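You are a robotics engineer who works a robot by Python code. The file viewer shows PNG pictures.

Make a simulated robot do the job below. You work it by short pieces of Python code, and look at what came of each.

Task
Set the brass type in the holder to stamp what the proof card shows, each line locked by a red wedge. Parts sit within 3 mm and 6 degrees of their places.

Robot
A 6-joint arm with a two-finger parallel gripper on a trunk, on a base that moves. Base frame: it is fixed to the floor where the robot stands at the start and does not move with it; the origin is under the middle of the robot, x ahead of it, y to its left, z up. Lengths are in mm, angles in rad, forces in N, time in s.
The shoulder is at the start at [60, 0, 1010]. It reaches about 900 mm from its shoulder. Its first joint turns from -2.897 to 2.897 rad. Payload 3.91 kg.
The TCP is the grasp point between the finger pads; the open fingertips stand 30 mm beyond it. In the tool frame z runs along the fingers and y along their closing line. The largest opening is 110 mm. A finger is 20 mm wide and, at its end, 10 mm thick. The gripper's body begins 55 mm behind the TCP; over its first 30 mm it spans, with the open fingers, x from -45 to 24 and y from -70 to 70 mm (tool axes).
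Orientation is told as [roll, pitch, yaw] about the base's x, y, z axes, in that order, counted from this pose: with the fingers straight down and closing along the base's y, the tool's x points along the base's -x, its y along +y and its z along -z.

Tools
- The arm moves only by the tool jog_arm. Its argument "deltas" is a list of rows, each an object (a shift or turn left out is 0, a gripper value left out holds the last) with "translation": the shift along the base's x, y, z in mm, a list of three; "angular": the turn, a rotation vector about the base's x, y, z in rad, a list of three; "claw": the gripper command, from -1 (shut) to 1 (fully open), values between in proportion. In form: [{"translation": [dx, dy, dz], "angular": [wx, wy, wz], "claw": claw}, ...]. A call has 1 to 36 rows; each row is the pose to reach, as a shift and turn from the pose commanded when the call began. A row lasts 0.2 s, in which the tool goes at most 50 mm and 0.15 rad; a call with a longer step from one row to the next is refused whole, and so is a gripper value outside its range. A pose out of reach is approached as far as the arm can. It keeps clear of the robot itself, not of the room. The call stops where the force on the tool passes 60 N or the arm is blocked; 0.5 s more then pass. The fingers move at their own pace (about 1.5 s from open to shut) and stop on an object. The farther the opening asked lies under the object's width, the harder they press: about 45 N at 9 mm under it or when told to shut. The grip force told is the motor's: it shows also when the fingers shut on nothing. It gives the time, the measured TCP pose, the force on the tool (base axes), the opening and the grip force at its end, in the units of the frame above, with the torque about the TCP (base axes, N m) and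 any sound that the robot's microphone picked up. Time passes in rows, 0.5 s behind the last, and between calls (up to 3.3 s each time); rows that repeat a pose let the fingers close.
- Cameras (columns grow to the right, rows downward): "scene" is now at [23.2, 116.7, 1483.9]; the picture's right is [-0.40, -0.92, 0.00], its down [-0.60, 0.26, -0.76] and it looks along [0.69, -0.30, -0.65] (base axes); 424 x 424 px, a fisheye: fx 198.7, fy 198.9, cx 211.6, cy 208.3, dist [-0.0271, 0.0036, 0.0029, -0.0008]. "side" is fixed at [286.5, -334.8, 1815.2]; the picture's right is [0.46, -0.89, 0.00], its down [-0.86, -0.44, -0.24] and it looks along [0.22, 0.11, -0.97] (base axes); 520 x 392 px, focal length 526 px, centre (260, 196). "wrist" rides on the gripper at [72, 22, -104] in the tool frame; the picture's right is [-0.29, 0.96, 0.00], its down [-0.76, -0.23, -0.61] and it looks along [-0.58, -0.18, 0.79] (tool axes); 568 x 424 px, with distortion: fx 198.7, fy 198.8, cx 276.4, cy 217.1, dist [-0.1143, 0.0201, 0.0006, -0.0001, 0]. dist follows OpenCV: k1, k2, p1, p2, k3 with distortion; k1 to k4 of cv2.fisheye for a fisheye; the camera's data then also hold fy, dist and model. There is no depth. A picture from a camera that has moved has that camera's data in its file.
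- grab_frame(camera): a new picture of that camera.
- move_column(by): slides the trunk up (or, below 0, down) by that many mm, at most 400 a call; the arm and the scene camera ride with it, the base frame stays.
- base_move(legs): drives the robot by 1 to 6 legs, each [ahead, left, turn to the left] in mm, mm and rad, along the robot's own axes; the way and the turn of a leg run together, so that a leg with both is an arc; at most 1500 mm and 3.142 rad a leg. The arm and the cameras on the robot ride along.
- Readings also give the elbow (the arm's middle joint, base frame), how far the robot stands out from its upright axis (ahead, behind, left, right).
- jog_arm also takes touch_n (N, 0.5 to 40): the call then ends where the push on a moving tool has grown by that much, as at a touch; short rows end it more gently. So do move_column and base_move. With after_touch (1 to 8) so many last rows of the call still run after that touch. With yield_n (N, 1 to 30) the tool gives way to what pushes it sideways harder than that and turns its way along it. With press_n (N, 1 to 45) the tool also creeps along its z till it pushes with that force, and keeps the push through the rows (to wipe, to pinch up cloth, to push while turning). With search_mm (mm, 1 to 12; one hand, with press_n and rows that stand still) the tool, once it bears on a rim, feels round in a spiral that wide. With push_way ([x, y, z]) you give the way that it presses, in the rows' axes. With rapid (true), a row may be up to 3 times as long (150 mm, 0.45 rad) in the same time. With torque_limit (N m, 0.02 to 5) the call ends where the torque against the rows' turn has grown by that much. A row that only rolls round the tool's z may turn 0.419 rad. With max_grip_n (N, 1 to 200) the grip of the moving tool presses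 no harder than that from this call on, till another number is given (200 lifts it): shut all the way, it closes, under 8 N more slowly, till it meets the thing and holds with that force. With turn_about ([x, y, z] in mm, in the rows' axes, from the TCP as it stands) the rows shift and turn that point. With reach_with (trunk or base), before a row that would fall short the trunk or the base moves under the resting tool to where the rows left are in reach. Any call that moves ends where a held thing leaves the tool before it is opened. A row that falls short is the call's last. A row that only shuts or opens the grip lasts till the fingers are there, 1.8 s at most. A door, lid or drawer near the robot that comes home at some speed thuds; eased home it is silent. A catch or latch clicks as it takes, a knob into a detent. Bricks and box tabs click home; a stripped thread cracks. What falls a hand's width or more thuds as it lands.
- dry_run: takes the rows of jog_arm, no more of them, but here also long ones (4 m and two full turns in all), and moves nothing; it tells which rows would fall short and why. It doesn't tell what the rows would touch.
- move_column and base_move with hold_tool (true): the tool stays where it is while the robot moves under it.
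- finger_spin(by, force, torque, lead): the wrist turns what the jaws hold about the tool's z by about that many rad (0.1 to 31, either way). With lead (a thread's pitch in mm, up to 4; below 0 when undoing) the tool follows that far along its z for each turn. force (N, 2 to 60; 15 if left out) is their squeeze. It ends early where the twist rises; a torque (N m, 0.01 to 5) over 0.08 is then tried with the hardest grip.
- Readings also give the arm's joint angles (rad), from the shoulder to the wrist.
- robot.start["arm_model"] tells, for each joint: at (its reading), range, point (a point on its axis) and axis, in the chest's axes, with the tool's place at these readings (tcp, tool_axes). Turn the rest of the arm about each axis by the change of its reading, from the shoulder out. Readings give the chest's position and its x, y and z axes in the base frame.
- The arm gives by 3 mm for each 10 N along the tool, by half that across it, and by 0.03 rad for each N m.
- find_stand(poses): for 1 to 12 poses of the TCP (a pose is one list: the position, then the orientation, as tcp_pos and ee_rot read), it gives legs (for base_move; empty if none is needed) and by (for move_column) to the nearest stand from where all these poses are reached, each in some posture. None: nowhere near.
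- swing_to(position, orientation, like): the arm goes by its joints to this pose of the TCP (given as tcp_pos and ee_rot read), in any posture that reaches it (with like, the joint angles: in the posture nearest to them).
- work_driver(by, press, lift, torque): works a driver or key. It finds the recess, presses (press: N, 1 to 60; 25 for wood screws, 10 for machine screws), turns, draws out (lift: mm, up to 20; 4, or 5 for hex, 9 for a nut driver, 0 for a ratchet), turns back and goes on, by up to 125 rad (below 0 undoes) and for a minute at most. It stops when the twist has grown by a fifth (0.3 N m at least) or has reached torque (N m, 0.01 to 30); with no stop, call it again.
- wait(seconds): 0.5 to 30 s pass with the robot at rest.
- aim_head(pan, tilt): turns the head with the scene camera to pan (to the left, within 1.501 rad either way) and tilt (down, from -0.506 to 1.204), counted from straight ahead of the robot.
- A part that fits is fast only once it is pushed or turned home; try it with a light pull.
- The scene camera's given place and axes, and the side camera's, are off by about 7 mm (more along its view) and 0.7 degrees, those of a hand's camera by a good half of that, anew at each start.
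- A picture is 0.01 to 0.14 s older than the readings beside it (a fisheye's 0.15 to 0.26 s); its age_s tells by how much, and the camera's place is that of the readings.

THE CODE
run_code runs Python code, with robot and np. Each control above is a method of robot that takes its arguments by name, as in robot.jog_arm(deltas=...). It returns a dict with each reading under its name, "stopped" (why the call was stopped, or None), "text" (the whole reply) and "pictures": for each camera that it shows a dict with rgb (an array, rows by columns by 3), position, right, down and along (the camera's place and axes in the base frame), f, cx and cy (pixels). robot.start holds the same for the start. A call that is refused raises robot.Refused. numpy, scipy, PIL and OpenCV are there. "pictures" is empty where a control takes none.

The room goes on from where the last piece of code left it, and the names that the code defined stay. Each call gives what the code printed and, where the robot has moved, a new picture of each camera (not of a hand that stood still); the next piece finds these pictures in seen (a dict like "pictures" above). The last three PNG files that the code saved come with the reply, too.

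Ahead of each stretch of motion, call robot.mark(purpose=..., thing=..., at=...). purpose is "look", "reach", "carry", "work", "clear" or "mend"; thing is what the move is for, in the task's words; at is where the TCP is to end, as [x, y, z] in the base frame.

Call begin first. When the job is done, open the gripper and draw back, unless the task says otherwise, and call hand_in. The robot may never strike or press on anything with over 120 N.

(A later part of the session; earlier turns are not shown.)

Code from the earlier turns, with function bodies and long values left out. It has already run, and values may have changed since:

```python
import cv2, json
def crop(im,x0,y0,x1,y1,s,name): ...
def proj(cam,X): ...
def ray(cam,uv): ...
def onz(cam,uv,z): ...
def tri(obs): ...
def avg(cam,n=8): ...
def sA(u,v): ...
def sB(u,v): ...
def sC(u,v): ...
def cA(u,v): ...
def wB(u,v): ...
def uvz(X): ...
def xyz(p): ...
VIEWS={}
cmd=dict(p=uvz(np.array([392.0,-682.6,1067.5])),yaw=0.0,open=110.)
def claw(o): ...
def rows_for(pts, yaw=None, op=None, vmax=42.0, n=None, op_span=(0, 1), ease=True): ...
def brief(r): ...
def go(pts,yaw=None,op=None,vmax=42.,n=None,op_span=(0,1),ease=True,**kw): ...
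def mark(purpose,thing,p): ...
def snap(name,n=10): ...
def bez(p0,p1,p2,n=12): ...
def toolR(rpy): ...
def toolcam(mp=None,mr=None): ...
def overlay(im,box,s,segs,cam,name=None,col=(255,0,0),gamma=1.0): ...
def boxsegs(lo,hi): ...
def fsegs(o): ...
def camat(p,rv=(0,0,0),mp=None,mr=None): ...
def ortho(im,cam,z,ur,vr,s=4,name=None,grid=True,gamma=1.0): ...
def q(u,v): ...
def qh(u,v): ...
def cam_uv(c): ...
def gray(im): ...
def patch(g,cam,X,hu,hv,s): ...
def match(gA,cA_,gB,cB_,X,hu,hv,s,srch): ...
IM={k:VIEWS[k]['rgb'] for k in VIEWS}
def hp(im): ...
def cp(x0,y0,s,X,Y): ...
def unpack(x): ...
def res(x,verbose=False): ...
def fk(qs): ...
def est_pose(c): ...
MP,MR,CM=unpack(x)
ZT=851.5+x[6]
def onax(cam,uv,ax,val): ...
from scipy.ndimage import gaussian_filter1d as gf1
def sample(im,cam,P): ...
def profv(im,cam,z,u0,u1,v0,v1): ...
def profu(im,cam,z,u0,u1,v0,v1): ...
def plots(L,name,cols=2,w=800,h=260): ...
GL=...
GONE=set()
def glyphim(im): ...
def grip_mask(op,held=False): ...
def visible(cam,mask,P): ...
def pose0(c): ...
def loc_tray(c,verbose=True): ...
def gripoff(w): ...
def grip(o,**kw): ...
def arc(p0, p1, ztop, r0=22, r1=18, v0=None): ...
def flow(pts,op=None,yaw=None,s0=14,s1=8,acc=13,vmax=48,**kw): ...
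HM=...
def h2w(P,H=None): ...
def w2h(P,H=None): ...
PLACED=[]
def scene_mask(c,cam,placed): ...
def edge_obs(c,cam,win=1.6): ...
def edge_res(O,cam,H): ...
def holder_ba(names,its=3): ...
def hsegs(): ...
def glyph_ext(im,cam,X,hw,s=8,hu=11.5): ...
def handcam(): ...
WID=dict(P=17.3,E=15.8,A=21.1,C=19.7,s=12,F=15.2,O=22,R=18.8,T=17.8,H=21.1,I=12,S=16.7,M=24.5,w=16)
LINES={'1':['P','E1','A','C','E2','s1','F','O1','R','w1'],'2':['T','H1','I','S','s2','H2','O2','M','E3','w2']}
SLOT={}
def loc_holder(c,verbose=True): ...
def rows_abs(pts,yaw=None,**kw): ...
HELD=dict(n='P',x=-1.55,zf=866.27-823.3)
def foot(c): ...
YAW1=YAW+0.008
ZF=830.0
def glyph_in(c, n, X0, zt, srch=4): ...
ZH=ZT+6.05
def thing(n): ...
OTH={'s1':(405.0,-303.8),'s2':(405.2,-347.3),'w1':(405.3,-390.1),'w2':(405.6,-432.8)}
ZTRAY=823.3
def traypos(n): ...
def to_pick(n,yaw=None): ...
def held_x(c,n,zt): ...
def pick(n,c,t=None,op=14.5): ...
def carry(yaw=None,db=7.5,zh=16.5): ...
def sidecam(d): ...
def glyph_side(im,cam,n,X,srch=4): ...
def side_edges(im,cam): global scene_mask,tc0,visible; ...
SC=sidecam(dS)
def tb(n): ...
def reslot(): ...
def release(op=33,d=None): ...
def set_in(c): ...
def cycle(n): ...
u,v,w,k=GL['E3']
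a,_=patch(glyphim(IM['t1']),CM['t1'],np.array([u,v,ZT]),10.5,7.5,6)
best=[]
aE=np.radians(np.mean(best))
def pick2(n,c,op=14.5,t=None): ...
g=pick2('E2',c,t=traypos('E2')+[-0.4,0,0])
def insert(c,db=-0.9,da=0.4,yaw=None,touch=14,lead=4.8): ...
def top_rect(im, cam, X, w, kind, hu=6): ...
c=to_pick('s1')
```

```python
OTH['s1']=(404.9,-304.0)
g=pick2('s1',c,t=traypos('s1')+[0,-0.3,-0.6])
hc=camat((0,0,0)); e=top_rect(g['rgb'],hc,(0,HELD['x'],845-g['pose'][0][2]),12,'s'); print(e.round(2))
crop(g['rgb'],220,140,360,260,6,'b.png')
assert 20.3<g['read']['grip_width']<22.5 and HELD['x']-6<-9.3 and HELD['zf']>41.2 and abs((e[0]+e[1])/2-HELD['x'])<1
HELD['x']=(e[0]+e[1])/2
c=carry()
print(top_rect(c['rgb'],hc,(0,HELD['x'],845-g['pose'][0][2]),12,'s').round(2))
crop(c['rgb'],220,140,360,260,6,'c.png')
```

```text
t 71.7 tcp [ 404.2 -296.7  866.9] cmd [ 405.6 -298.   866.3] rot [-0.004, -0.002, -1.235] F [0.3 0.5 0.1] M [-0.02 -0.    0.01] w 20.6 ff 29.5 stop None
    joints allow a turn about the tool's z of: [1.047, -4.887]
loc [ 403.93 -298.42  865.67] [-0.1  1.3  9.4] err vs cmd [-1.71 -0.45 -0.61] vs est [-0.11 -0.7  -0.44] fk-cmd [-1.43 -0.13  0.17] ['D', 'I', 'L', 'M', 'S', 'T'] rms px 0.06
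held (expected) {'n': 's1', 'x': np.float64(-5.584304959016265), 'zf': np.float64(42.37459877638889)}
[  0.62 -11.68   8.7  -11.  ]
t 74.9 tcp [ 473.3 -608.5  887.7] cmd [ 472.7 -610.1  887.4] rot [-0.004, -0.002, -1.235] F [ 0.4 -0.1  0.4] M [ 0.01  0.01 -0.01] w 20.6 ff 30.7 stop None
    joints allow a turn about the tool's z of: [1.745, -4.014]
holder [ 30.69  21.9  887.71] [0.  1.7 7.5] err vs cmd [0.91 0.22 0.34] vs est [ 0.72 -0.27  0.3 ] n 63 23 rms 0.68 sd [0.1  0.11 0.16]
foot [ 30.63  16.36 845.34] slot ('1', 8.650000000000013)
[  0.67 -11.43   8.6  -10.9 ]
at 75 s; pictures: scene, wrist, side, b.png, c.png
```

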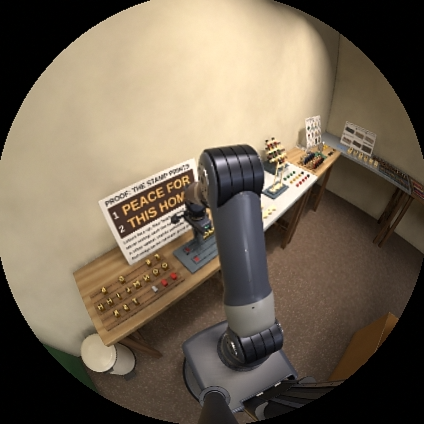

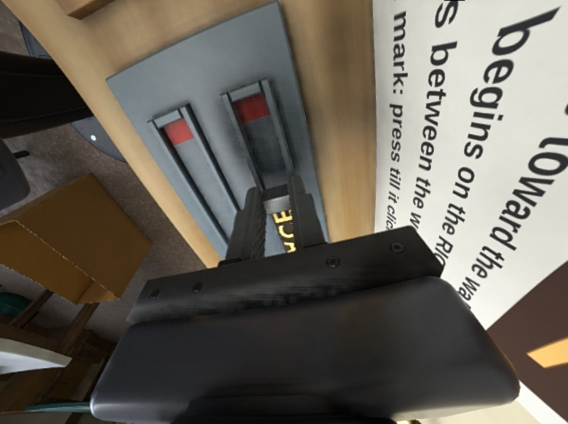

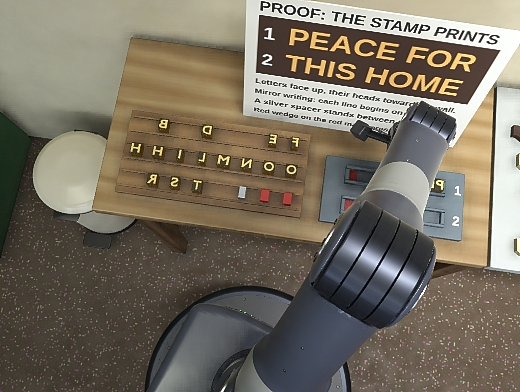

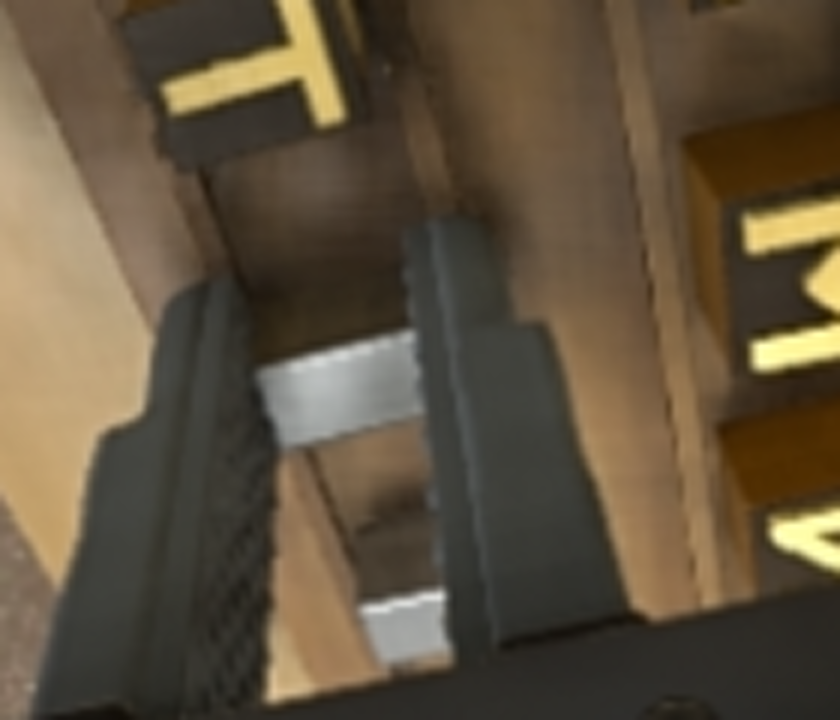

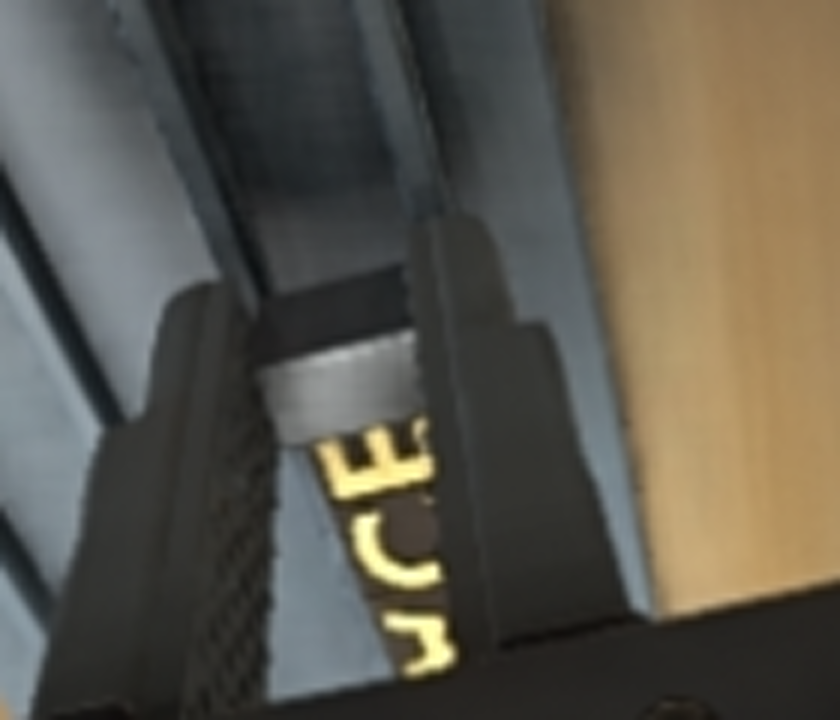

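```python
c=set_in(c)
print(w2h(np.r_[h2w([HM['c1'],0,0])[0],top_rect(c['rgb'],c['cam'],h2w([HM['c1'],SLOT['s1'][1],851.05]),12,'s')[0],0]))
```

```text
t 76.4 tcp [ 473.  -618.4  873.4] cmd [ 472.2 -618.7  870.1] rot [-0.002, 0.0, -1.235] F [-2.4  0.6  7.5] M [ 0.01 -0.03 -0.02] w 20.6 ff 29.9 stop None
    joints allow a turn about the tool's z of: [1.745, -4.014]
holder [ 29.81  13.3  873.  ] [ 2.7 -0.3  6.8] err vs cmd [0.49 0.12 2.89] vs est [ 0.23 -0.11 -0.05] n 58 19 rms 0.85 sd [0.09 0.12 0.17]
foot [ 29.84   7.89 830.61] off slot -0.76
t 77.8 tcp [ 474.2 -619.5  872.6] cmd [ 472.2 -618.7  870.1] rot [-0.004, 0.0, -1.235] F [-0.7 -0.4  0.8] M [0.01 0.03 0.02] w 33.1 ff 0.0 stop None
    mean force: [0.08, 0.63, 0.56]
    joints allow a turn about the tool's z of: [1.745, -4.014]
holder [ 29.89  12.57 873.09] [2.8 0.7 6.6] err vs cmd [ 0.58 -0.61  2.98] vs est [-0.26  0.21  0.17] n 59 19 rms 1.06 sd [0.09 0.14 0.19]
  A [ 28.98 -42.15] slot -43.5 0.52
  C [ 29.58 -22.7 ] slot -23.1 0.96
  E2 [29.57 -5.5 ] slot -5.3 0.93
[29.85643036 15.84967097  0.        ]
at 78 s; pictures: scene, wrist, side, a.png
```

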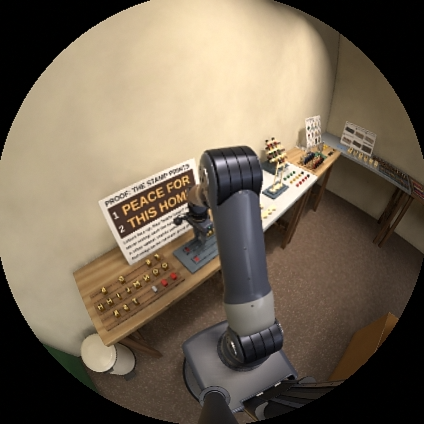

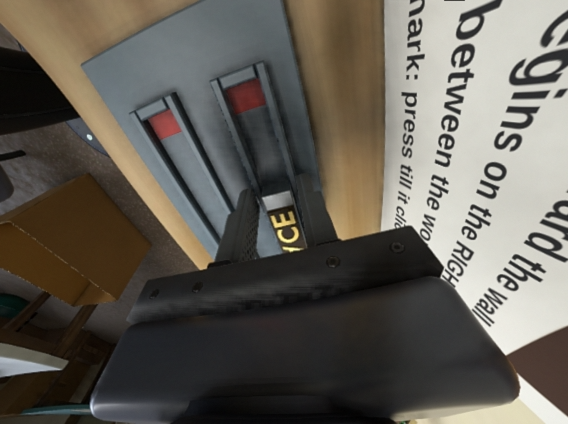

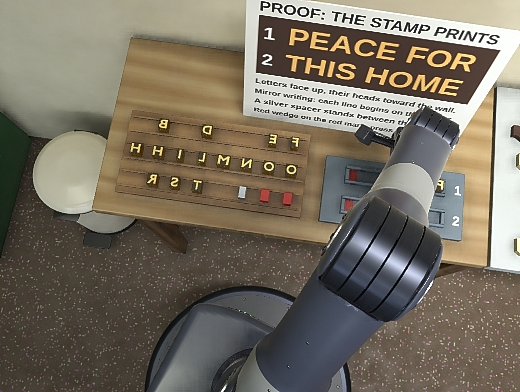

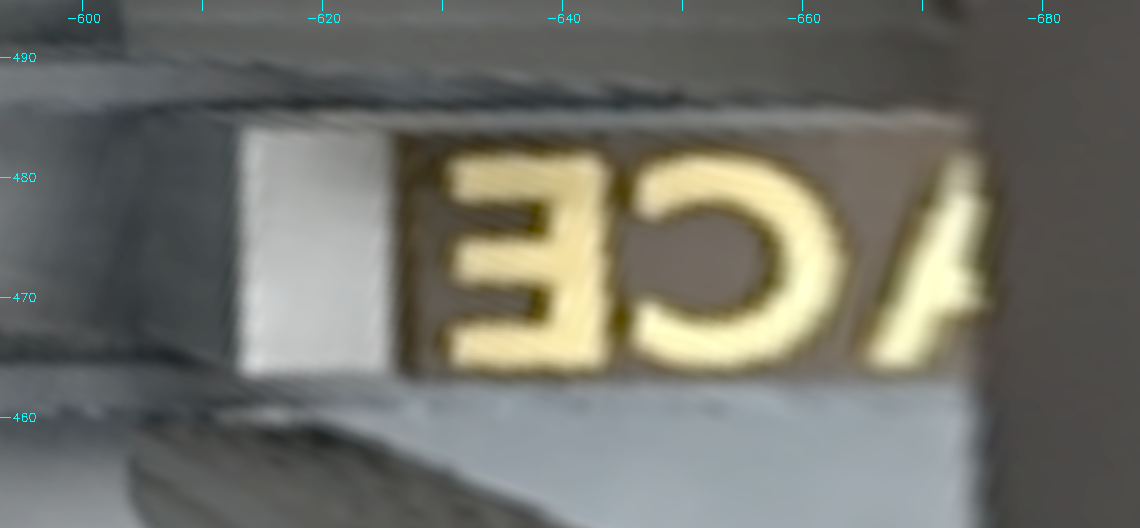

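```python
PLACED[-1]=PLACED[-1][:3]+(851.5,)
ZF=830.25
c=cycle('F')
```

```text
t 80.1 tcp [ 518.5 -426.6  889.7] cmd [ 517.8 -428.2  887. ] rot [-0.004, 0.0, -1.235] F [-0.1  0.  -0.3] M [-0.01 -0.02 -0.03] w 33.1 ff 0.0 stop None
    joints allow a turn about the tool's z of: [1.396, -4.538]
loc [ 517.9  -427.    889.32] [0.8 0.3 9. ] err vs cmd [0.13 1.21 2.32] vs est [-0.27 -0.13 -0.27] fk-cmd [0.39 0.96 2.76] ['E3', 'F', 'O1'] rms px 0.08
target [ 517.3 -428.2  866.5]
t 81.8 tcp [ 516.5 -428.6  866.3] cmd [ 517.5 -427.7  866. ] rot [-0.001, 0.007, -1.234] F [0.2 0.3 2.3] M [ 0.06  0.02 -0.04] w 21.3 ff 30.6 stop None
    joints allow a turn about the tool's z of: [1.396, -4.538]
loc [ 516.6  -428.96  867.18] [6.3 1.2 8.3] err vs cmd [-0.93 -1.25  1.22] vs est [ 0.43 -0.18  0.27] fk-cmd [-1.5  -1.68  1.15] ['E3', 'O1', 'O2'] rms px 0.04
held x -3.60 y -0.67 ncc 0.93 expected -3.36 tips over foot 13.9
t 84.4 tcp [ 472.7 -599.5  891.6] cmd [ 472.6 -598.8  889.1] rot [0.0, -0.003, -1.233] F [-0.2  0.2 -0.4] M [ 0.03  0.02 -0.02] w 21.3 ff 31.1 stop None
    joints allow a turn about the tool's z of: [1.745, -4.189]
holder [ 29.33  32.39 891.82] [-1.  -1.9  7.5] err vs cmd [-0.44 -0.61  2.69] vs est [ 0.19  0.37 -0.12] n 58 24 rms 0.56 sd [0.11 0.1  0.17]
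foot [ 29.42  29.15 847.94] slot ('1', 22.30000000000001)
t 86.1 tcp [ 473.5 -605.7  872.6] cmd [ 473.4 -607.1  871.2] rot [0.002, 0.001, -1.231] F [0.3 5.3 1.8] M [ 0.09 -0.02  0.05] w 21.3 ff 30.8 stop None
    joints allow a turn about the tool's z of: [1.745, -4.189]
holder [ 30.19  25.72 873.  ] [ 4.  -2.3 10.2] err vs cmd [-0.34  0.97  1.84] vs est [0.46 0.46 0.67] n 56 23 rms 1.0 sd [0.1  0.09 0.16]
foot [ 30.31  22.69 829.11] off slot 0.39
t 87.6 tcp [ 473.8 -605.9  872.9] cmd [ 473.4 -607.1  871.2] rot [0.0, 0.003, -1.229] F [-0.4  0.3 -0.5] M [-0.03 -0.04  0.03] w 33.2 ff 0.0 stop None
    mean force: [-0.24, 1.11, -0.71]
    joints allow a turn about the tool's z of: [1.745, -4.189]
holder [ 30.52  25.44 873.38] [ 5.6 -2.2 10.1] err vs cmd [-0.01  0.7   2.23] vs est [ 0.23 -0.11 -0.09] n 59 23 rms 0.88 sd [0.09 0.09 0.16]
  C [ 29.78 -22.3 ] slot -23.1 0.95
  E2 [29.97 -5.3 ] slot -5.3 0.95
  F [29.58 23.9 ] slot 22.3 0.81
at 88 s; pictures: scene, wrist, side, b.png, a.png
```

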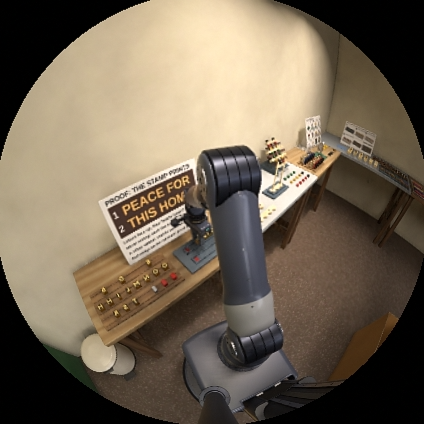

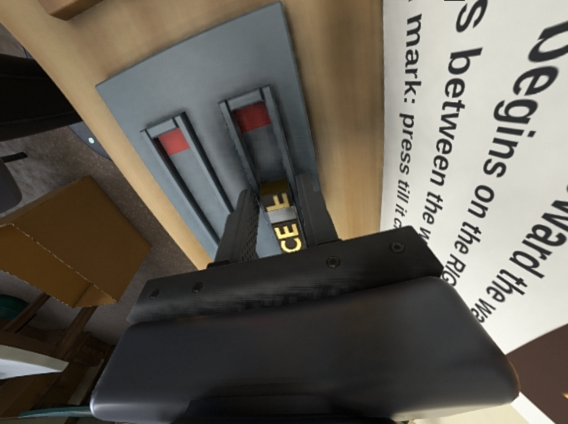

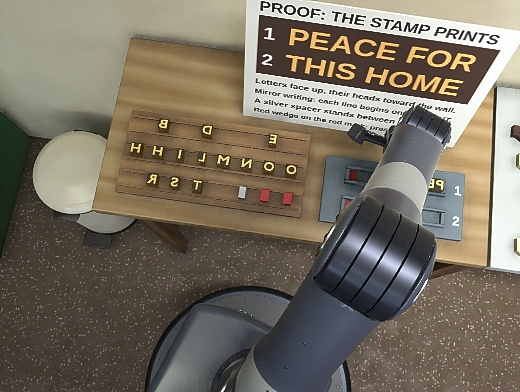

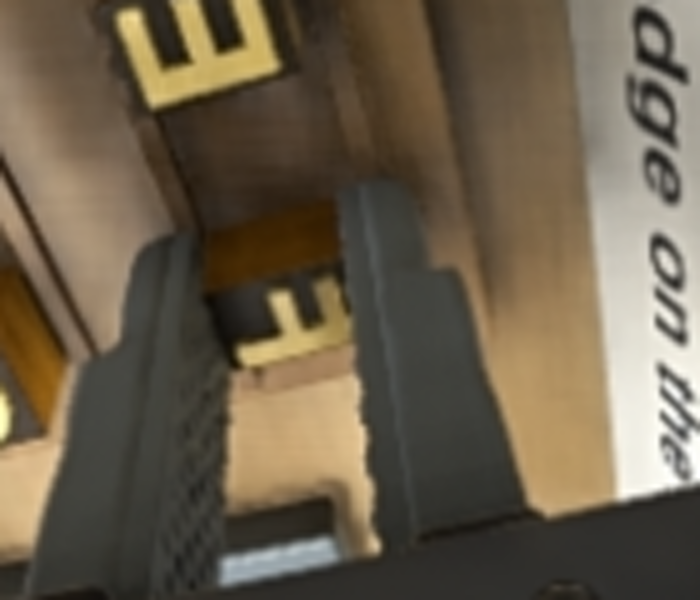

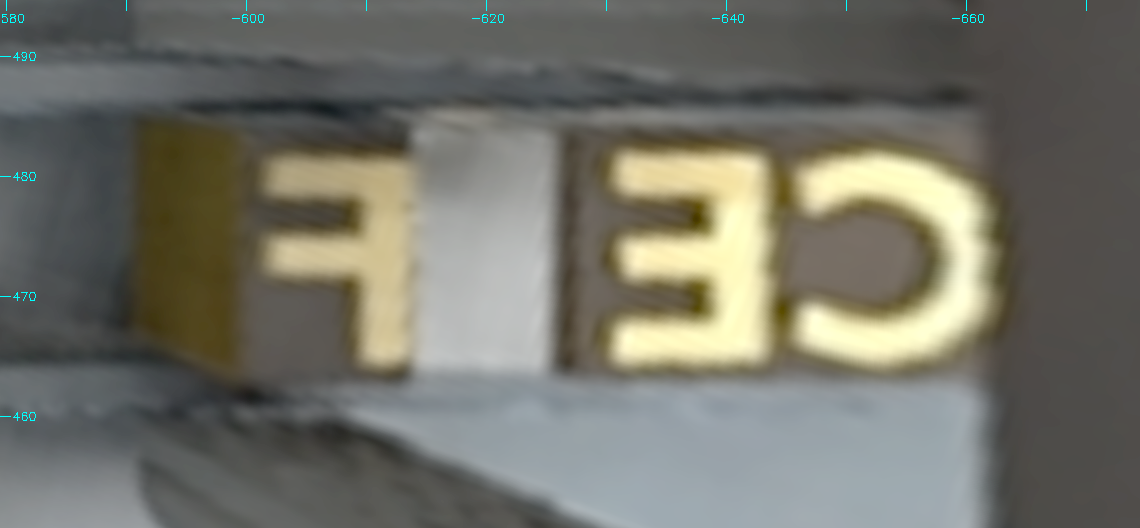

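```python
for n in('O1','R','w1'): SLOT[n]=('1',SLOT[n][1]+0.4)
c=cycle('O1')
```

```text
t 90.3 tcp [ 461.5 -386.8  888. ] cmd [ 461.5 -389.1  887. ] rot [0.0, -0.001, -1.231] F [0.3 0.1 0. ] M [-0.02 -0.03  0.04] w 33.2 ff 0.1 stop None
    joints allow a turn about the tool's z of: [1.222, -4.538]
loc [ 461.48 -387.96  887.01] [ 0.7 -1.6 10.1] err vs cmd [0.01 1.13 0.01] vs est [-0.07 -0.12 -0.62] fk-cmd [0.33 0.73 0.86] ['E3', 'M', 'O1'] rms px 0.16
target [ 461.  -389.1  866.5]
t 91.7 tcp [ 461.  -389.4  866.8] cmd [ 461.3 -388.6  866.6] rot [-0.003, -0.001, -1.232] F [-0.4  0.4 -0.3] M [0.02 0.02 0.01] w 21.4 ff 32.8 stop None
    joints allow a turn about the tool's z of: [1.222, -4.538]
loc [ 460.7  -390.24  866.99] [ 0.6  0.2 10. ] err vs cmd [-0.57 -1.67  0.35] vs est [-0.19 -0.43 -0.26] fk-cmd [-0.17 -1.94  1.39] ['E3', 'M'] rms px 0.12
held x 0.63 y -0.50 ncc 0.93 expected 0.45 tips over foot 13.7
t 94.7 tcp [ 473.  -585.   890.2] cmd [ 472.5 -584.   888.9] rot [-0.001, -0.001, -1.232] F [-1.2 -0.3 -0.7] M [0.   0.   0.01] w 21.5 ff 32.3 stop None
    joints allow a turn about the tool's z of: [1.745, -4.189]
holder [ 30.38  46.81 888.98] [-0.3  0.9 10.6] err vs cmd [ 0.61 -1.    0.03] vs est [ 0.39 -0.14  0.2 ] n 51 24 rms 0.67 sd [0.11 0.1  0.18]
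foot [ 30.34  47.83 845.28] slot ('1', 41.350000000000016)
t 96.3 tcp [ 473.5 -591.1  873.9] cmd [ 472.4 -592.2  871.8] rot [-0.001, 0.002, -1.23] F [0.9 5.1 3.9] M [ 0.11 -0.04 -0.01] w 21.5 ff 32.3 stop None
    joints allow a turn about the tool's z of: [1.745, -4.189]
holder [ 29.8   40.64 872.97] [ 2.7 -2.1  9.8] err vs cmd [0.18 1.01 1.2 ] vs est [ 0.04  0.52 -0.25] n 53 24 rms 0.83 sd [0.1  0.08 0.15]
foot [ 29.88  41.79 829.28] off slot 0.44
t 97.8 tcp [ 474.  -591.2  873.9] cmd [ 472.4 -592.2  871.8] rot [-0.003, 0.004, -1.23] F [-0.1  0.3  0.1] M [ 0.01  0.01 -0.02] w 33.5 ff 0.1 stop None
    mean force: [-0.69, 0.67, -0.39]
    joints allow a turn about the tool's z of: [1.745, -4.189]
holder [ 30.39  40.52 872.89] [4.  1.4 9.3] err vs cmd [0.77 0.89 1.12] vs est [ 0.29  0.19 -0.03] n 49 24 rms 0.96 sd [0.11 0.08 0.18]
  E2 [29.98 -4.9 ] slot -5.3 0.97
  F [29.58 22.9 ] slot 22.3 0.85
  O1 [29.58 42.55] slot 41.4 0.95
at 98 s; pictures: scene, wrist, side, b.png, a.png
```

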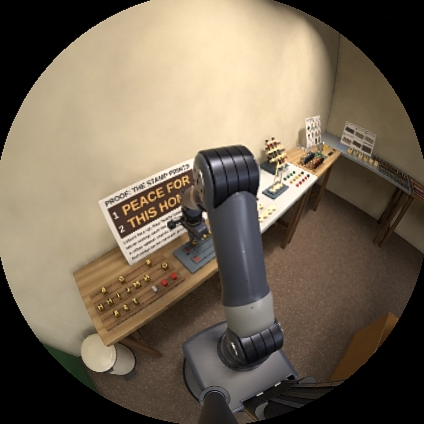

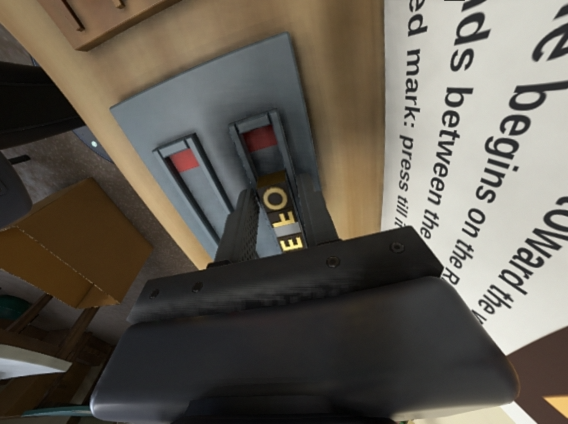

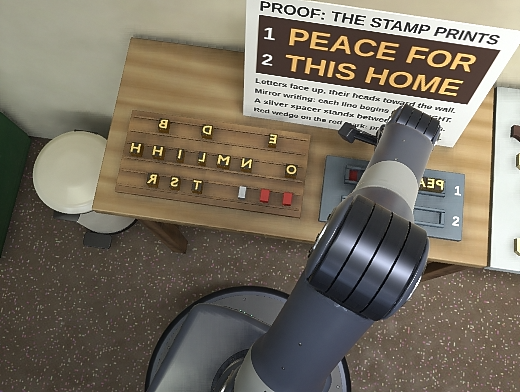

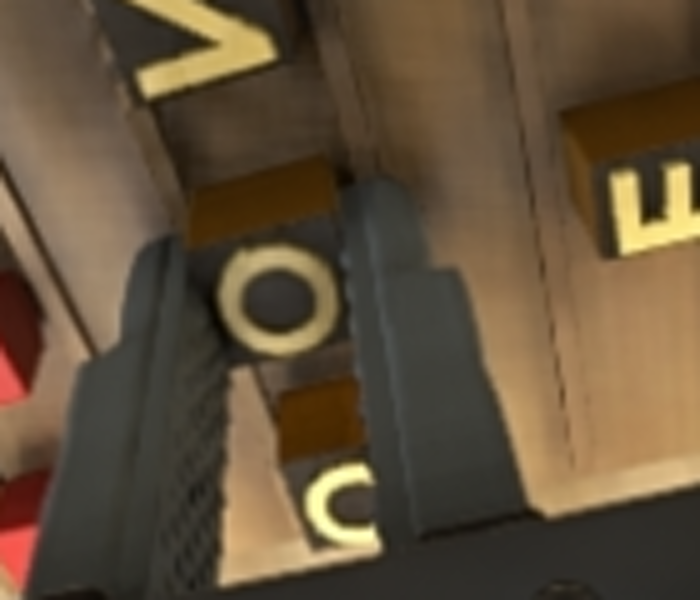

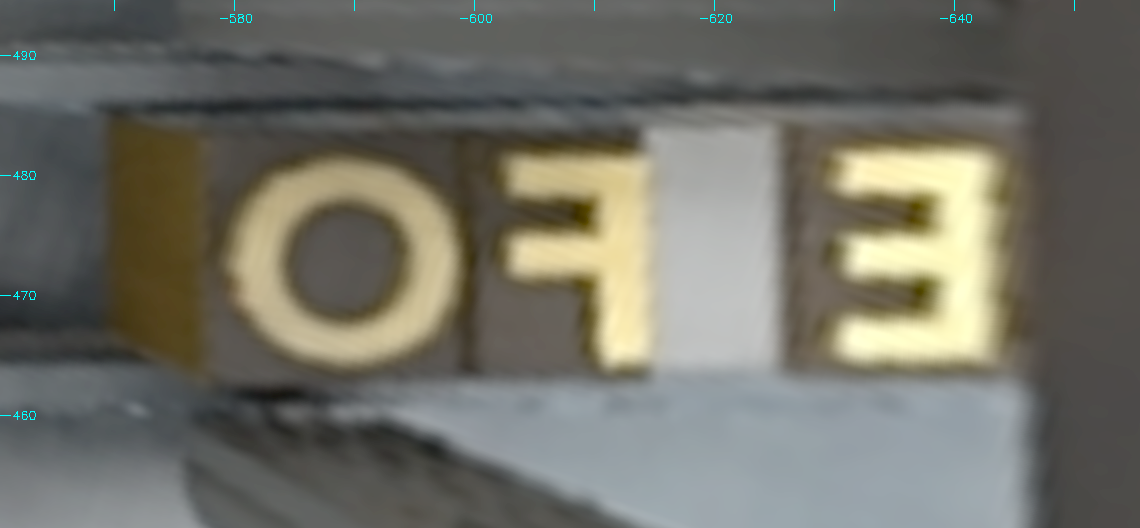

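```python
def traypos(n):
    u,v=OTH[n] if n in OTH else GL[n][:2]
    return np.array([u,v+max(0,(13.5 if WID[n[0]]>13 else 12.8)-WID[n[0]]/2),ZTRAY+43.0])
def held_x(c,n,zt):
    hc=camat((0,0,0)); im=c['rgb']; w=WID[n[0]]; x0=GL[n][1]-c['pose'][0][1]
    ref='E3' if n=='E2' else n
    u,v,_,k=GL[ref]; a,_=patch(gray(IM[k]),CM[k],np.array([u-2.5,v,ZT]),7.5,w/2-0.5,6); b,_=patch(gray(im),hc,np.array([-2.5,x0,zt]),7.5+1.5,w/2-0.5+4,6)
    m=cv2.matchTemplate(b,a,cv2.TM_CCOEFF_NORMED); _,mx,_,(j,i)=cv2.minMaxLoc(m)
    return x0-(j-(m.shape[1]-1)/2)/6,-(i-(m.shape[0]-1)/2)/6,mx
c=cycle('R')
```

```text
t 101.6 tcp [ 403.1 -172.3  885.8] cmd [ 404.3 -171.6  886.8] rot [-0.003, 0.002, -1.23] F [-0.3  0.1 -0.6] M [-0.04 -0.03  0.  ] w 33.5 ff 0.0 stop None
    joints allow a turn about the tool's z of: [0.698, -5.061]
loc [ 402.23 -172.74  885.65] [3.8 1.6 9.6] err vs cmd [-2.11 -1.1  -1.15] vs est [-0.12 -0.1  -0.25] fk-cmd [-1.68 -1.82 -0.79] ['B', 'H1', 'H2', 'I', 'R'] rms px 0.11
target [ 403.8 -171.6  866.3]
t 103.3 tcp [ 405.3 -170.7  866.1] cmd [ 405.  -170.7  866.8] rot [-0.004, 0.0, -1.232] F [ 0.5 -0.6  2.1] M [0.01 0.01 0.01] w 21.6 ff 30.7 stop None
    joints allow a turn about the tool's z of: [0.698, -5.061]
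loc [ 404.48 -171.25  865.79] [1.9 1.4 9.9] err vs cmd [-0.5  -0.58 -1.  ] vs est [-0.65 -0.4  -0.43] fk-cmd [ 0.72 -1.03  0.03] ['B', 'H1', 'H2'] rms px 0.05
held x -4.16 y -0.50 ncc 0.94 expected -4.49 tips over foot 12.5
t 107.1 tcp [ 472.  -560.2  889.6] cmd [ 472.4 -558.8  887.7] rot [-0.006, 0.0, -1.232] F [-0.2 -0.  -0.8] M [ 0.02 -0.03 -0.02] w 21.6 ff 31.2 stop None
    joints allow a turn about the tool's z of: [1.745, -4.189]
holder [ 28.4   71.93 889.19] [2.3 3.1 9.4] err vs cmd [-1.37 -1.13  1.45] vs est [-0.17  0.2  -0.2 ] n 25 8 rms 0.57 sd [0.15 0.15 0.24]
foot [ 28.28  68.27 846.69] slot ('1', 61.80000000000001)
t 108.7 tcp [ 472.  -564.7  872.5] cmd [ 474.3 -567.   870.2] rot [-0.003, 0.0, -1.232] F [-2.8  0.7  8.8] M [0.03 0.01 0.01] w 21.6 ff 30.1 stop None
    joints allow a turn about the tool's z of: [1.745, -4.189]
holder [ 30.03  65.59 872.94] [1.4 0.2 9.9] err vs cmd [-1.64  0.8   2.79] vs est [-0.   -0.35  0.47] n 25 8 rms 0.64 sd [0.15 0.13 0.24]
foot [ 30.04  61.9  830.45] off slot 0.1
t 110.3 tcp [ 475.2 -565.6  872.5] cmd [ 474.3 -567.   870.2] rot [-0.006, 0.0, -1.232] F [0.  0.  0.7] M [-0.02  0.04  0.  ] w 33.3 ff 0.1 stop None
    mean force: [-0.14, -0.32, 0.62]
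    joints allow a turn about the tool's z of: [1.745, -4.189]
holder [ 31.06  66.1  873.13] [ 0.3  1.8 10.2] err vs cmd [-0.61  1.31  2.97] vs est [-0.27  0.23  0.1 ] n 21 10 rms 0.8 sd [0.22 0.16 0.33]
  F [29.58 22.7 ] slot 22.3 0.93
  O1 [29.58 42.55] slot 41.4 0.97
  R [30.18 62.4 ] slot 61.8 0.94
at 110 s; pictures: scene, wrist, side, b.png, a.png
```

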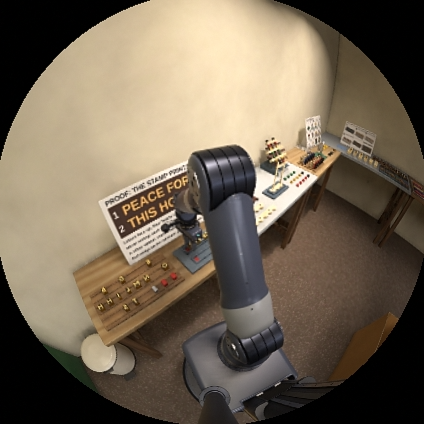

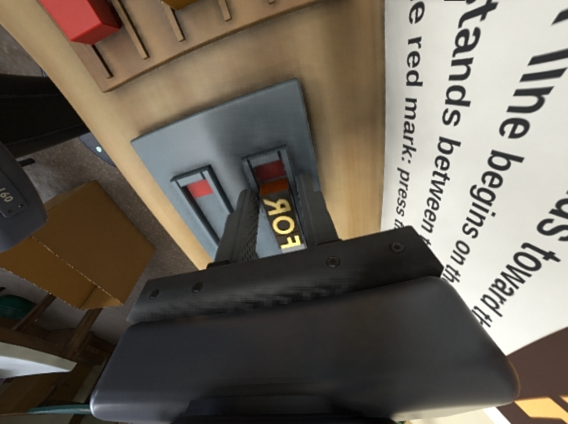

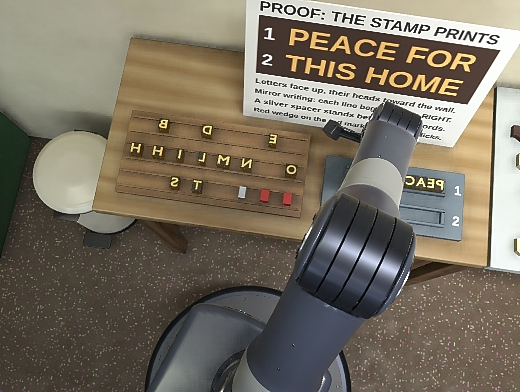

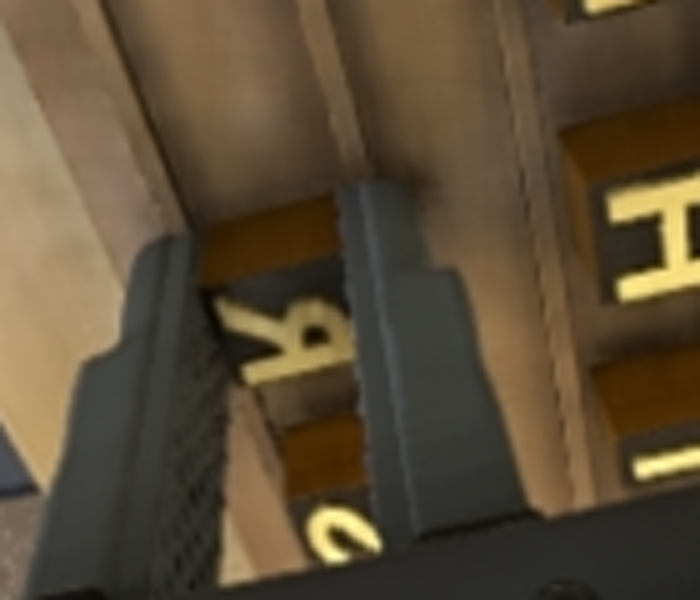

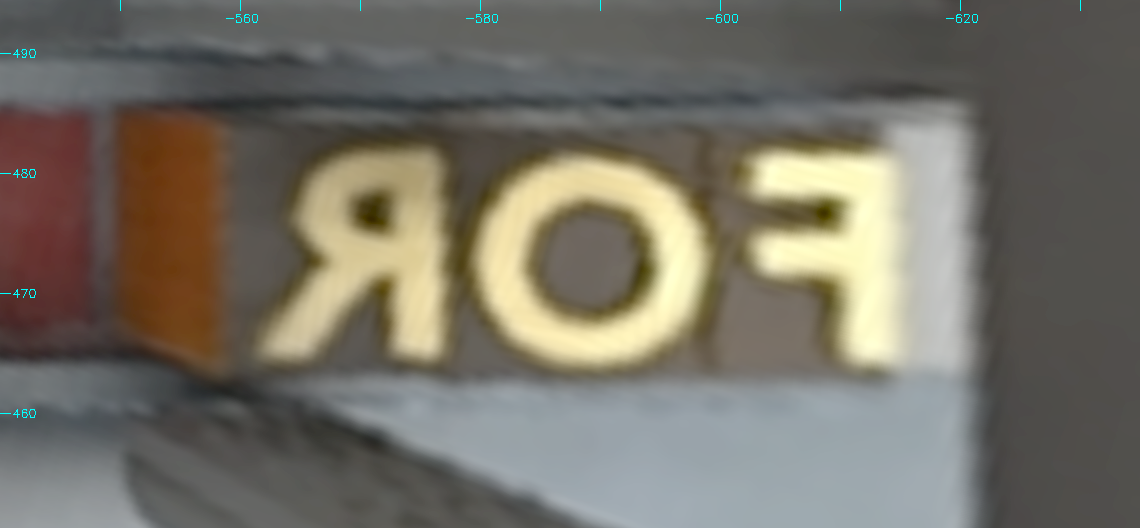

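```python
c=to_pick('w1')
for vw in ('w1_h','O1_h','t1'):
    print(vw,top_rect(VIEWS[vw]['rgb'],VIEWS[vw]['cam'] if vw!='t1' else CM['t1'],np.r_[OTH['w1'],845.2],16,'w').round(2))
crop(c['rgb'],200,120,380,270,6,'a.png')
overlay(VIEWS['F_h']['rgb'],(40,60,220,260),6,[],c['cam'],'b.png',gamma=0.6)
overlay(VIEWS['R_r']['rgb'],(30,0,170,100),8,[],c['cam'],'c.png',gamma=0.6)
```

```text
t 112.9 tcp [ 405.2 -388.4  886.8] cmd [ 405.8 -384.6  886.8] rot [0.0, -0.001, -1.234] F [-0.5 -0.2 -0.3] M [ 0.03 -0.03 -0.03] w 33.3 ff 0.0 stop None
    joints allow a turn about the tool's z of: [1.222, -4.538]
loc [ 404.73 -388.41  885.88] [ 2.2 -1.5  9.4] err vs cmd [-1.07 -3.81 -0.92] vs est [-0.27 -0.18 -0.33] fk-cmd [-0.8  -3.78 -0.52] ['E3', 'O2'] rms px 0.05
target [ 405.3 -384.6  866.3]
w1_h [-382.6 -397.5  415.4  395.1]
O1_h [-382.4 -397.5  416.   395. ]
t1 [-382.7 -397.9  416.6  395. ]
at 113 s; pictures: scene, wrist, side, a.png, b.png, c.png
```

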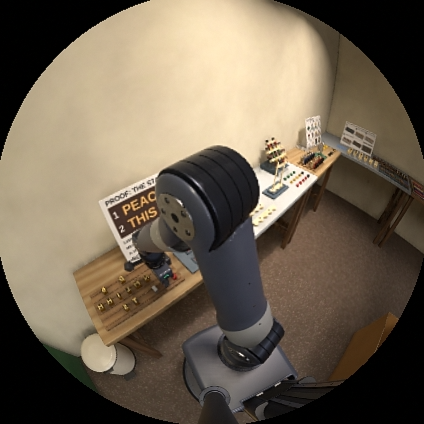

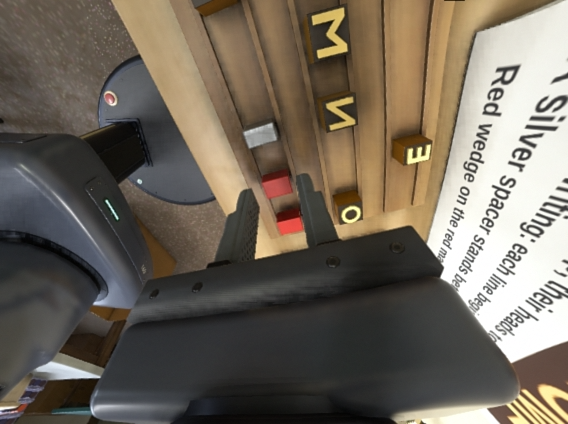

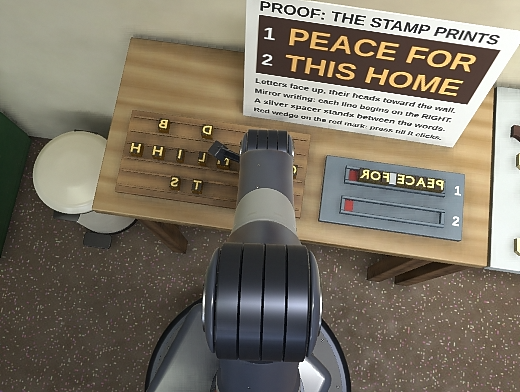

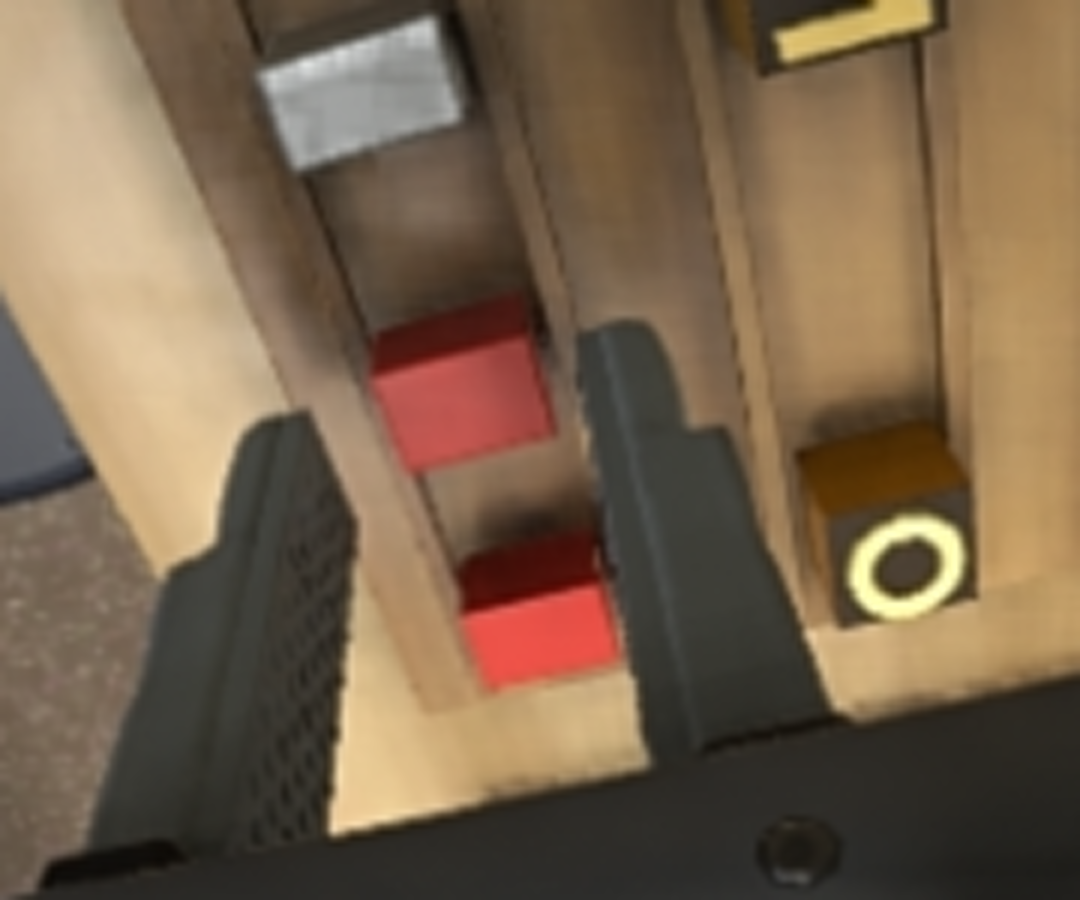

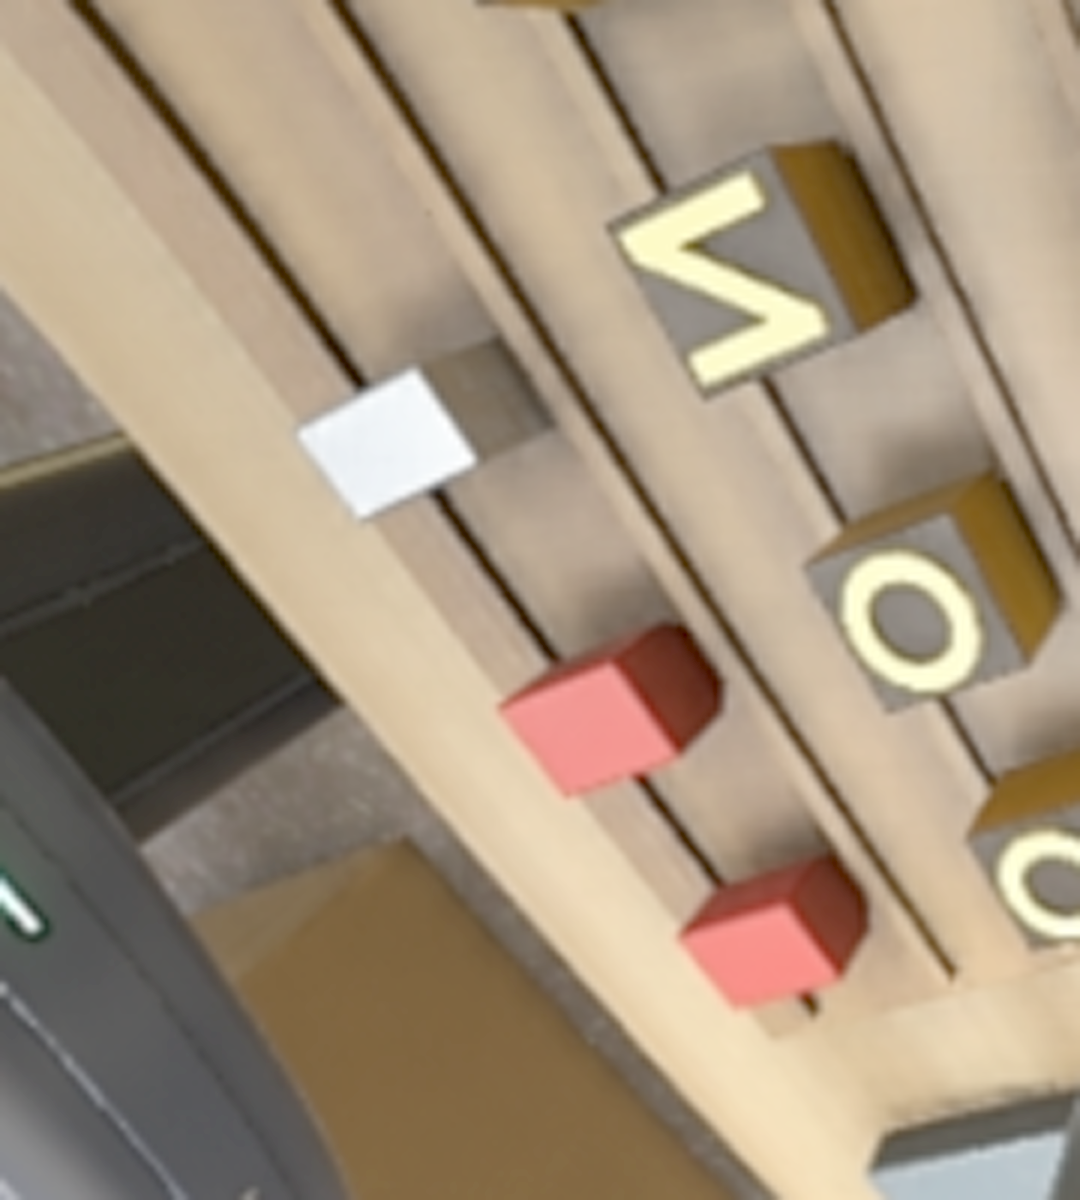

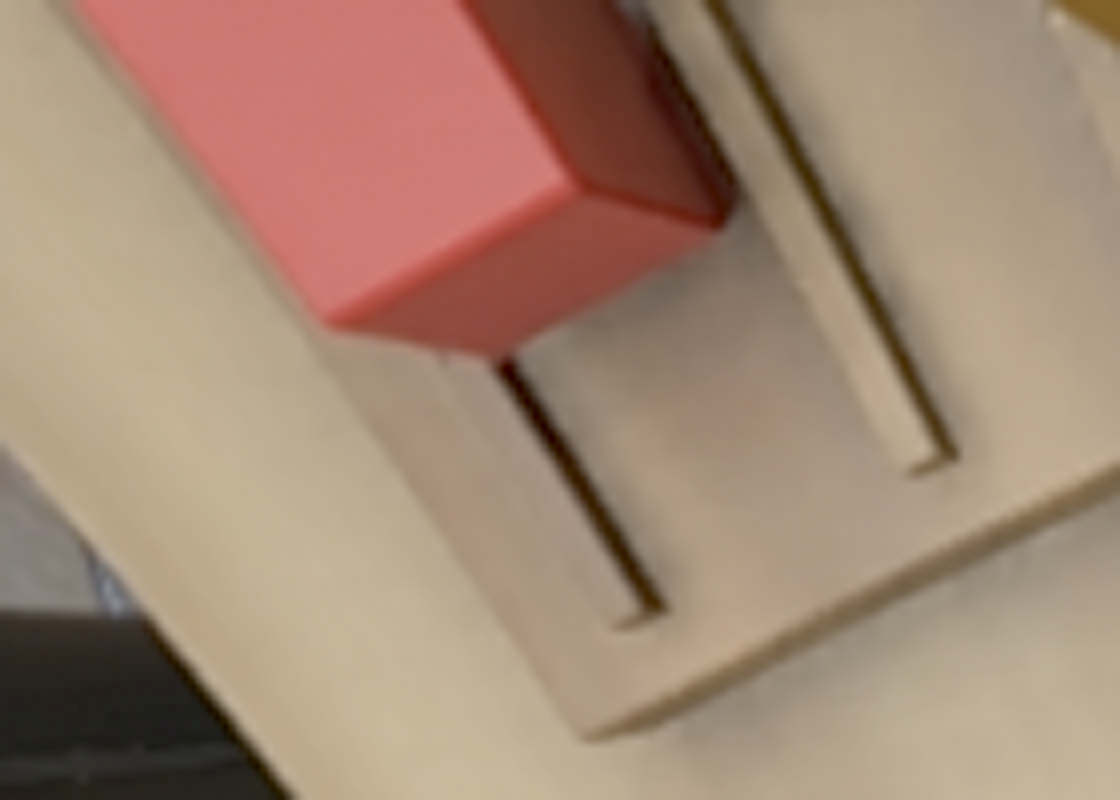

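```python
def side_check(L,S=None):
    S=S or avg('side')
    for n in LINES[L]:
        if n in GL and n in GONE:
            X,mx=glyph_side(S['rgb'],SC,'E3' if n=='E2' else n,h2w([HM['c'+L],SLOT[n][1],ZH-0.4]),3)
            print(n,None if X is None else (w2h(X)[:2]-[HM['c'+L],0]).round(2),'slot',round(SLOT[n][1],1),round(float(mx),2))
    return S
S3=side_check('1')
ortho(S3['rgb'],SC,ZH,(390,505),(-745,-525),6,'a.png')
OTH['w1']=(405.4,-390.1); WID['w']=15.5
g=pick2('w1',c,op=5,t=traypos('w1')+[0,-0.9,0.3])
e=top_rect(g['rgb'],hc,(0,HELD['x'],845.2-g['pose'][0][2]),16,'w'); print(e.round(2))
crop(g['rgb'],220,140,360,260,6,'b.png')
```

```text
P [  0.03 -78.8 ] slot -78.6 0.93
E1 [  0.11 -62.47] slot -62.0 0.93
A [ -0.05 -44.44] slot -43.5 0.96
C [ -0.2  -24.04] slot -23.1 0.96
E2 [-0.07 -6.34] slot -5.3 0.93
F [-0.51 22.04] slot 22.3 0.88
O1 [-0.31 41.15] slot 41.4 0.93
R [ 0.17 61.31] slot 61.8 0.94
t 114.5 tcp [ 406.9 -382.1  866.8] cmd [ 406.1 -383.7  867. ] rot [0.0, 0.001, -1.231] F [ 0.   1.  -0.4] M [ 0.   -0.02  0.03] w 20.9 ff 45.1 stop None
    joints allow a turn about the tool's z of: [1.222, -4.712]
loc [ 406.19 -384.09  866.3 ] [ 0.8 -0.8 10.7] err vs cmd [ 0.06 -0.35 -0.73] vs est [-0.17 -0.18 -0.01] fk-cmd [ 0.28 -0.45 -0.32] ['E3'] rms px 0.01
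held (expected) {'n': 'w1', 'x': np.float64(-6.007348303074309), 'zf': np.float64(42.9988587913615)}
[  1.89 -12.91   9.2  -10.8 ]
at 115 s; pictures: scene, wrist, side, a.png, b.png
```

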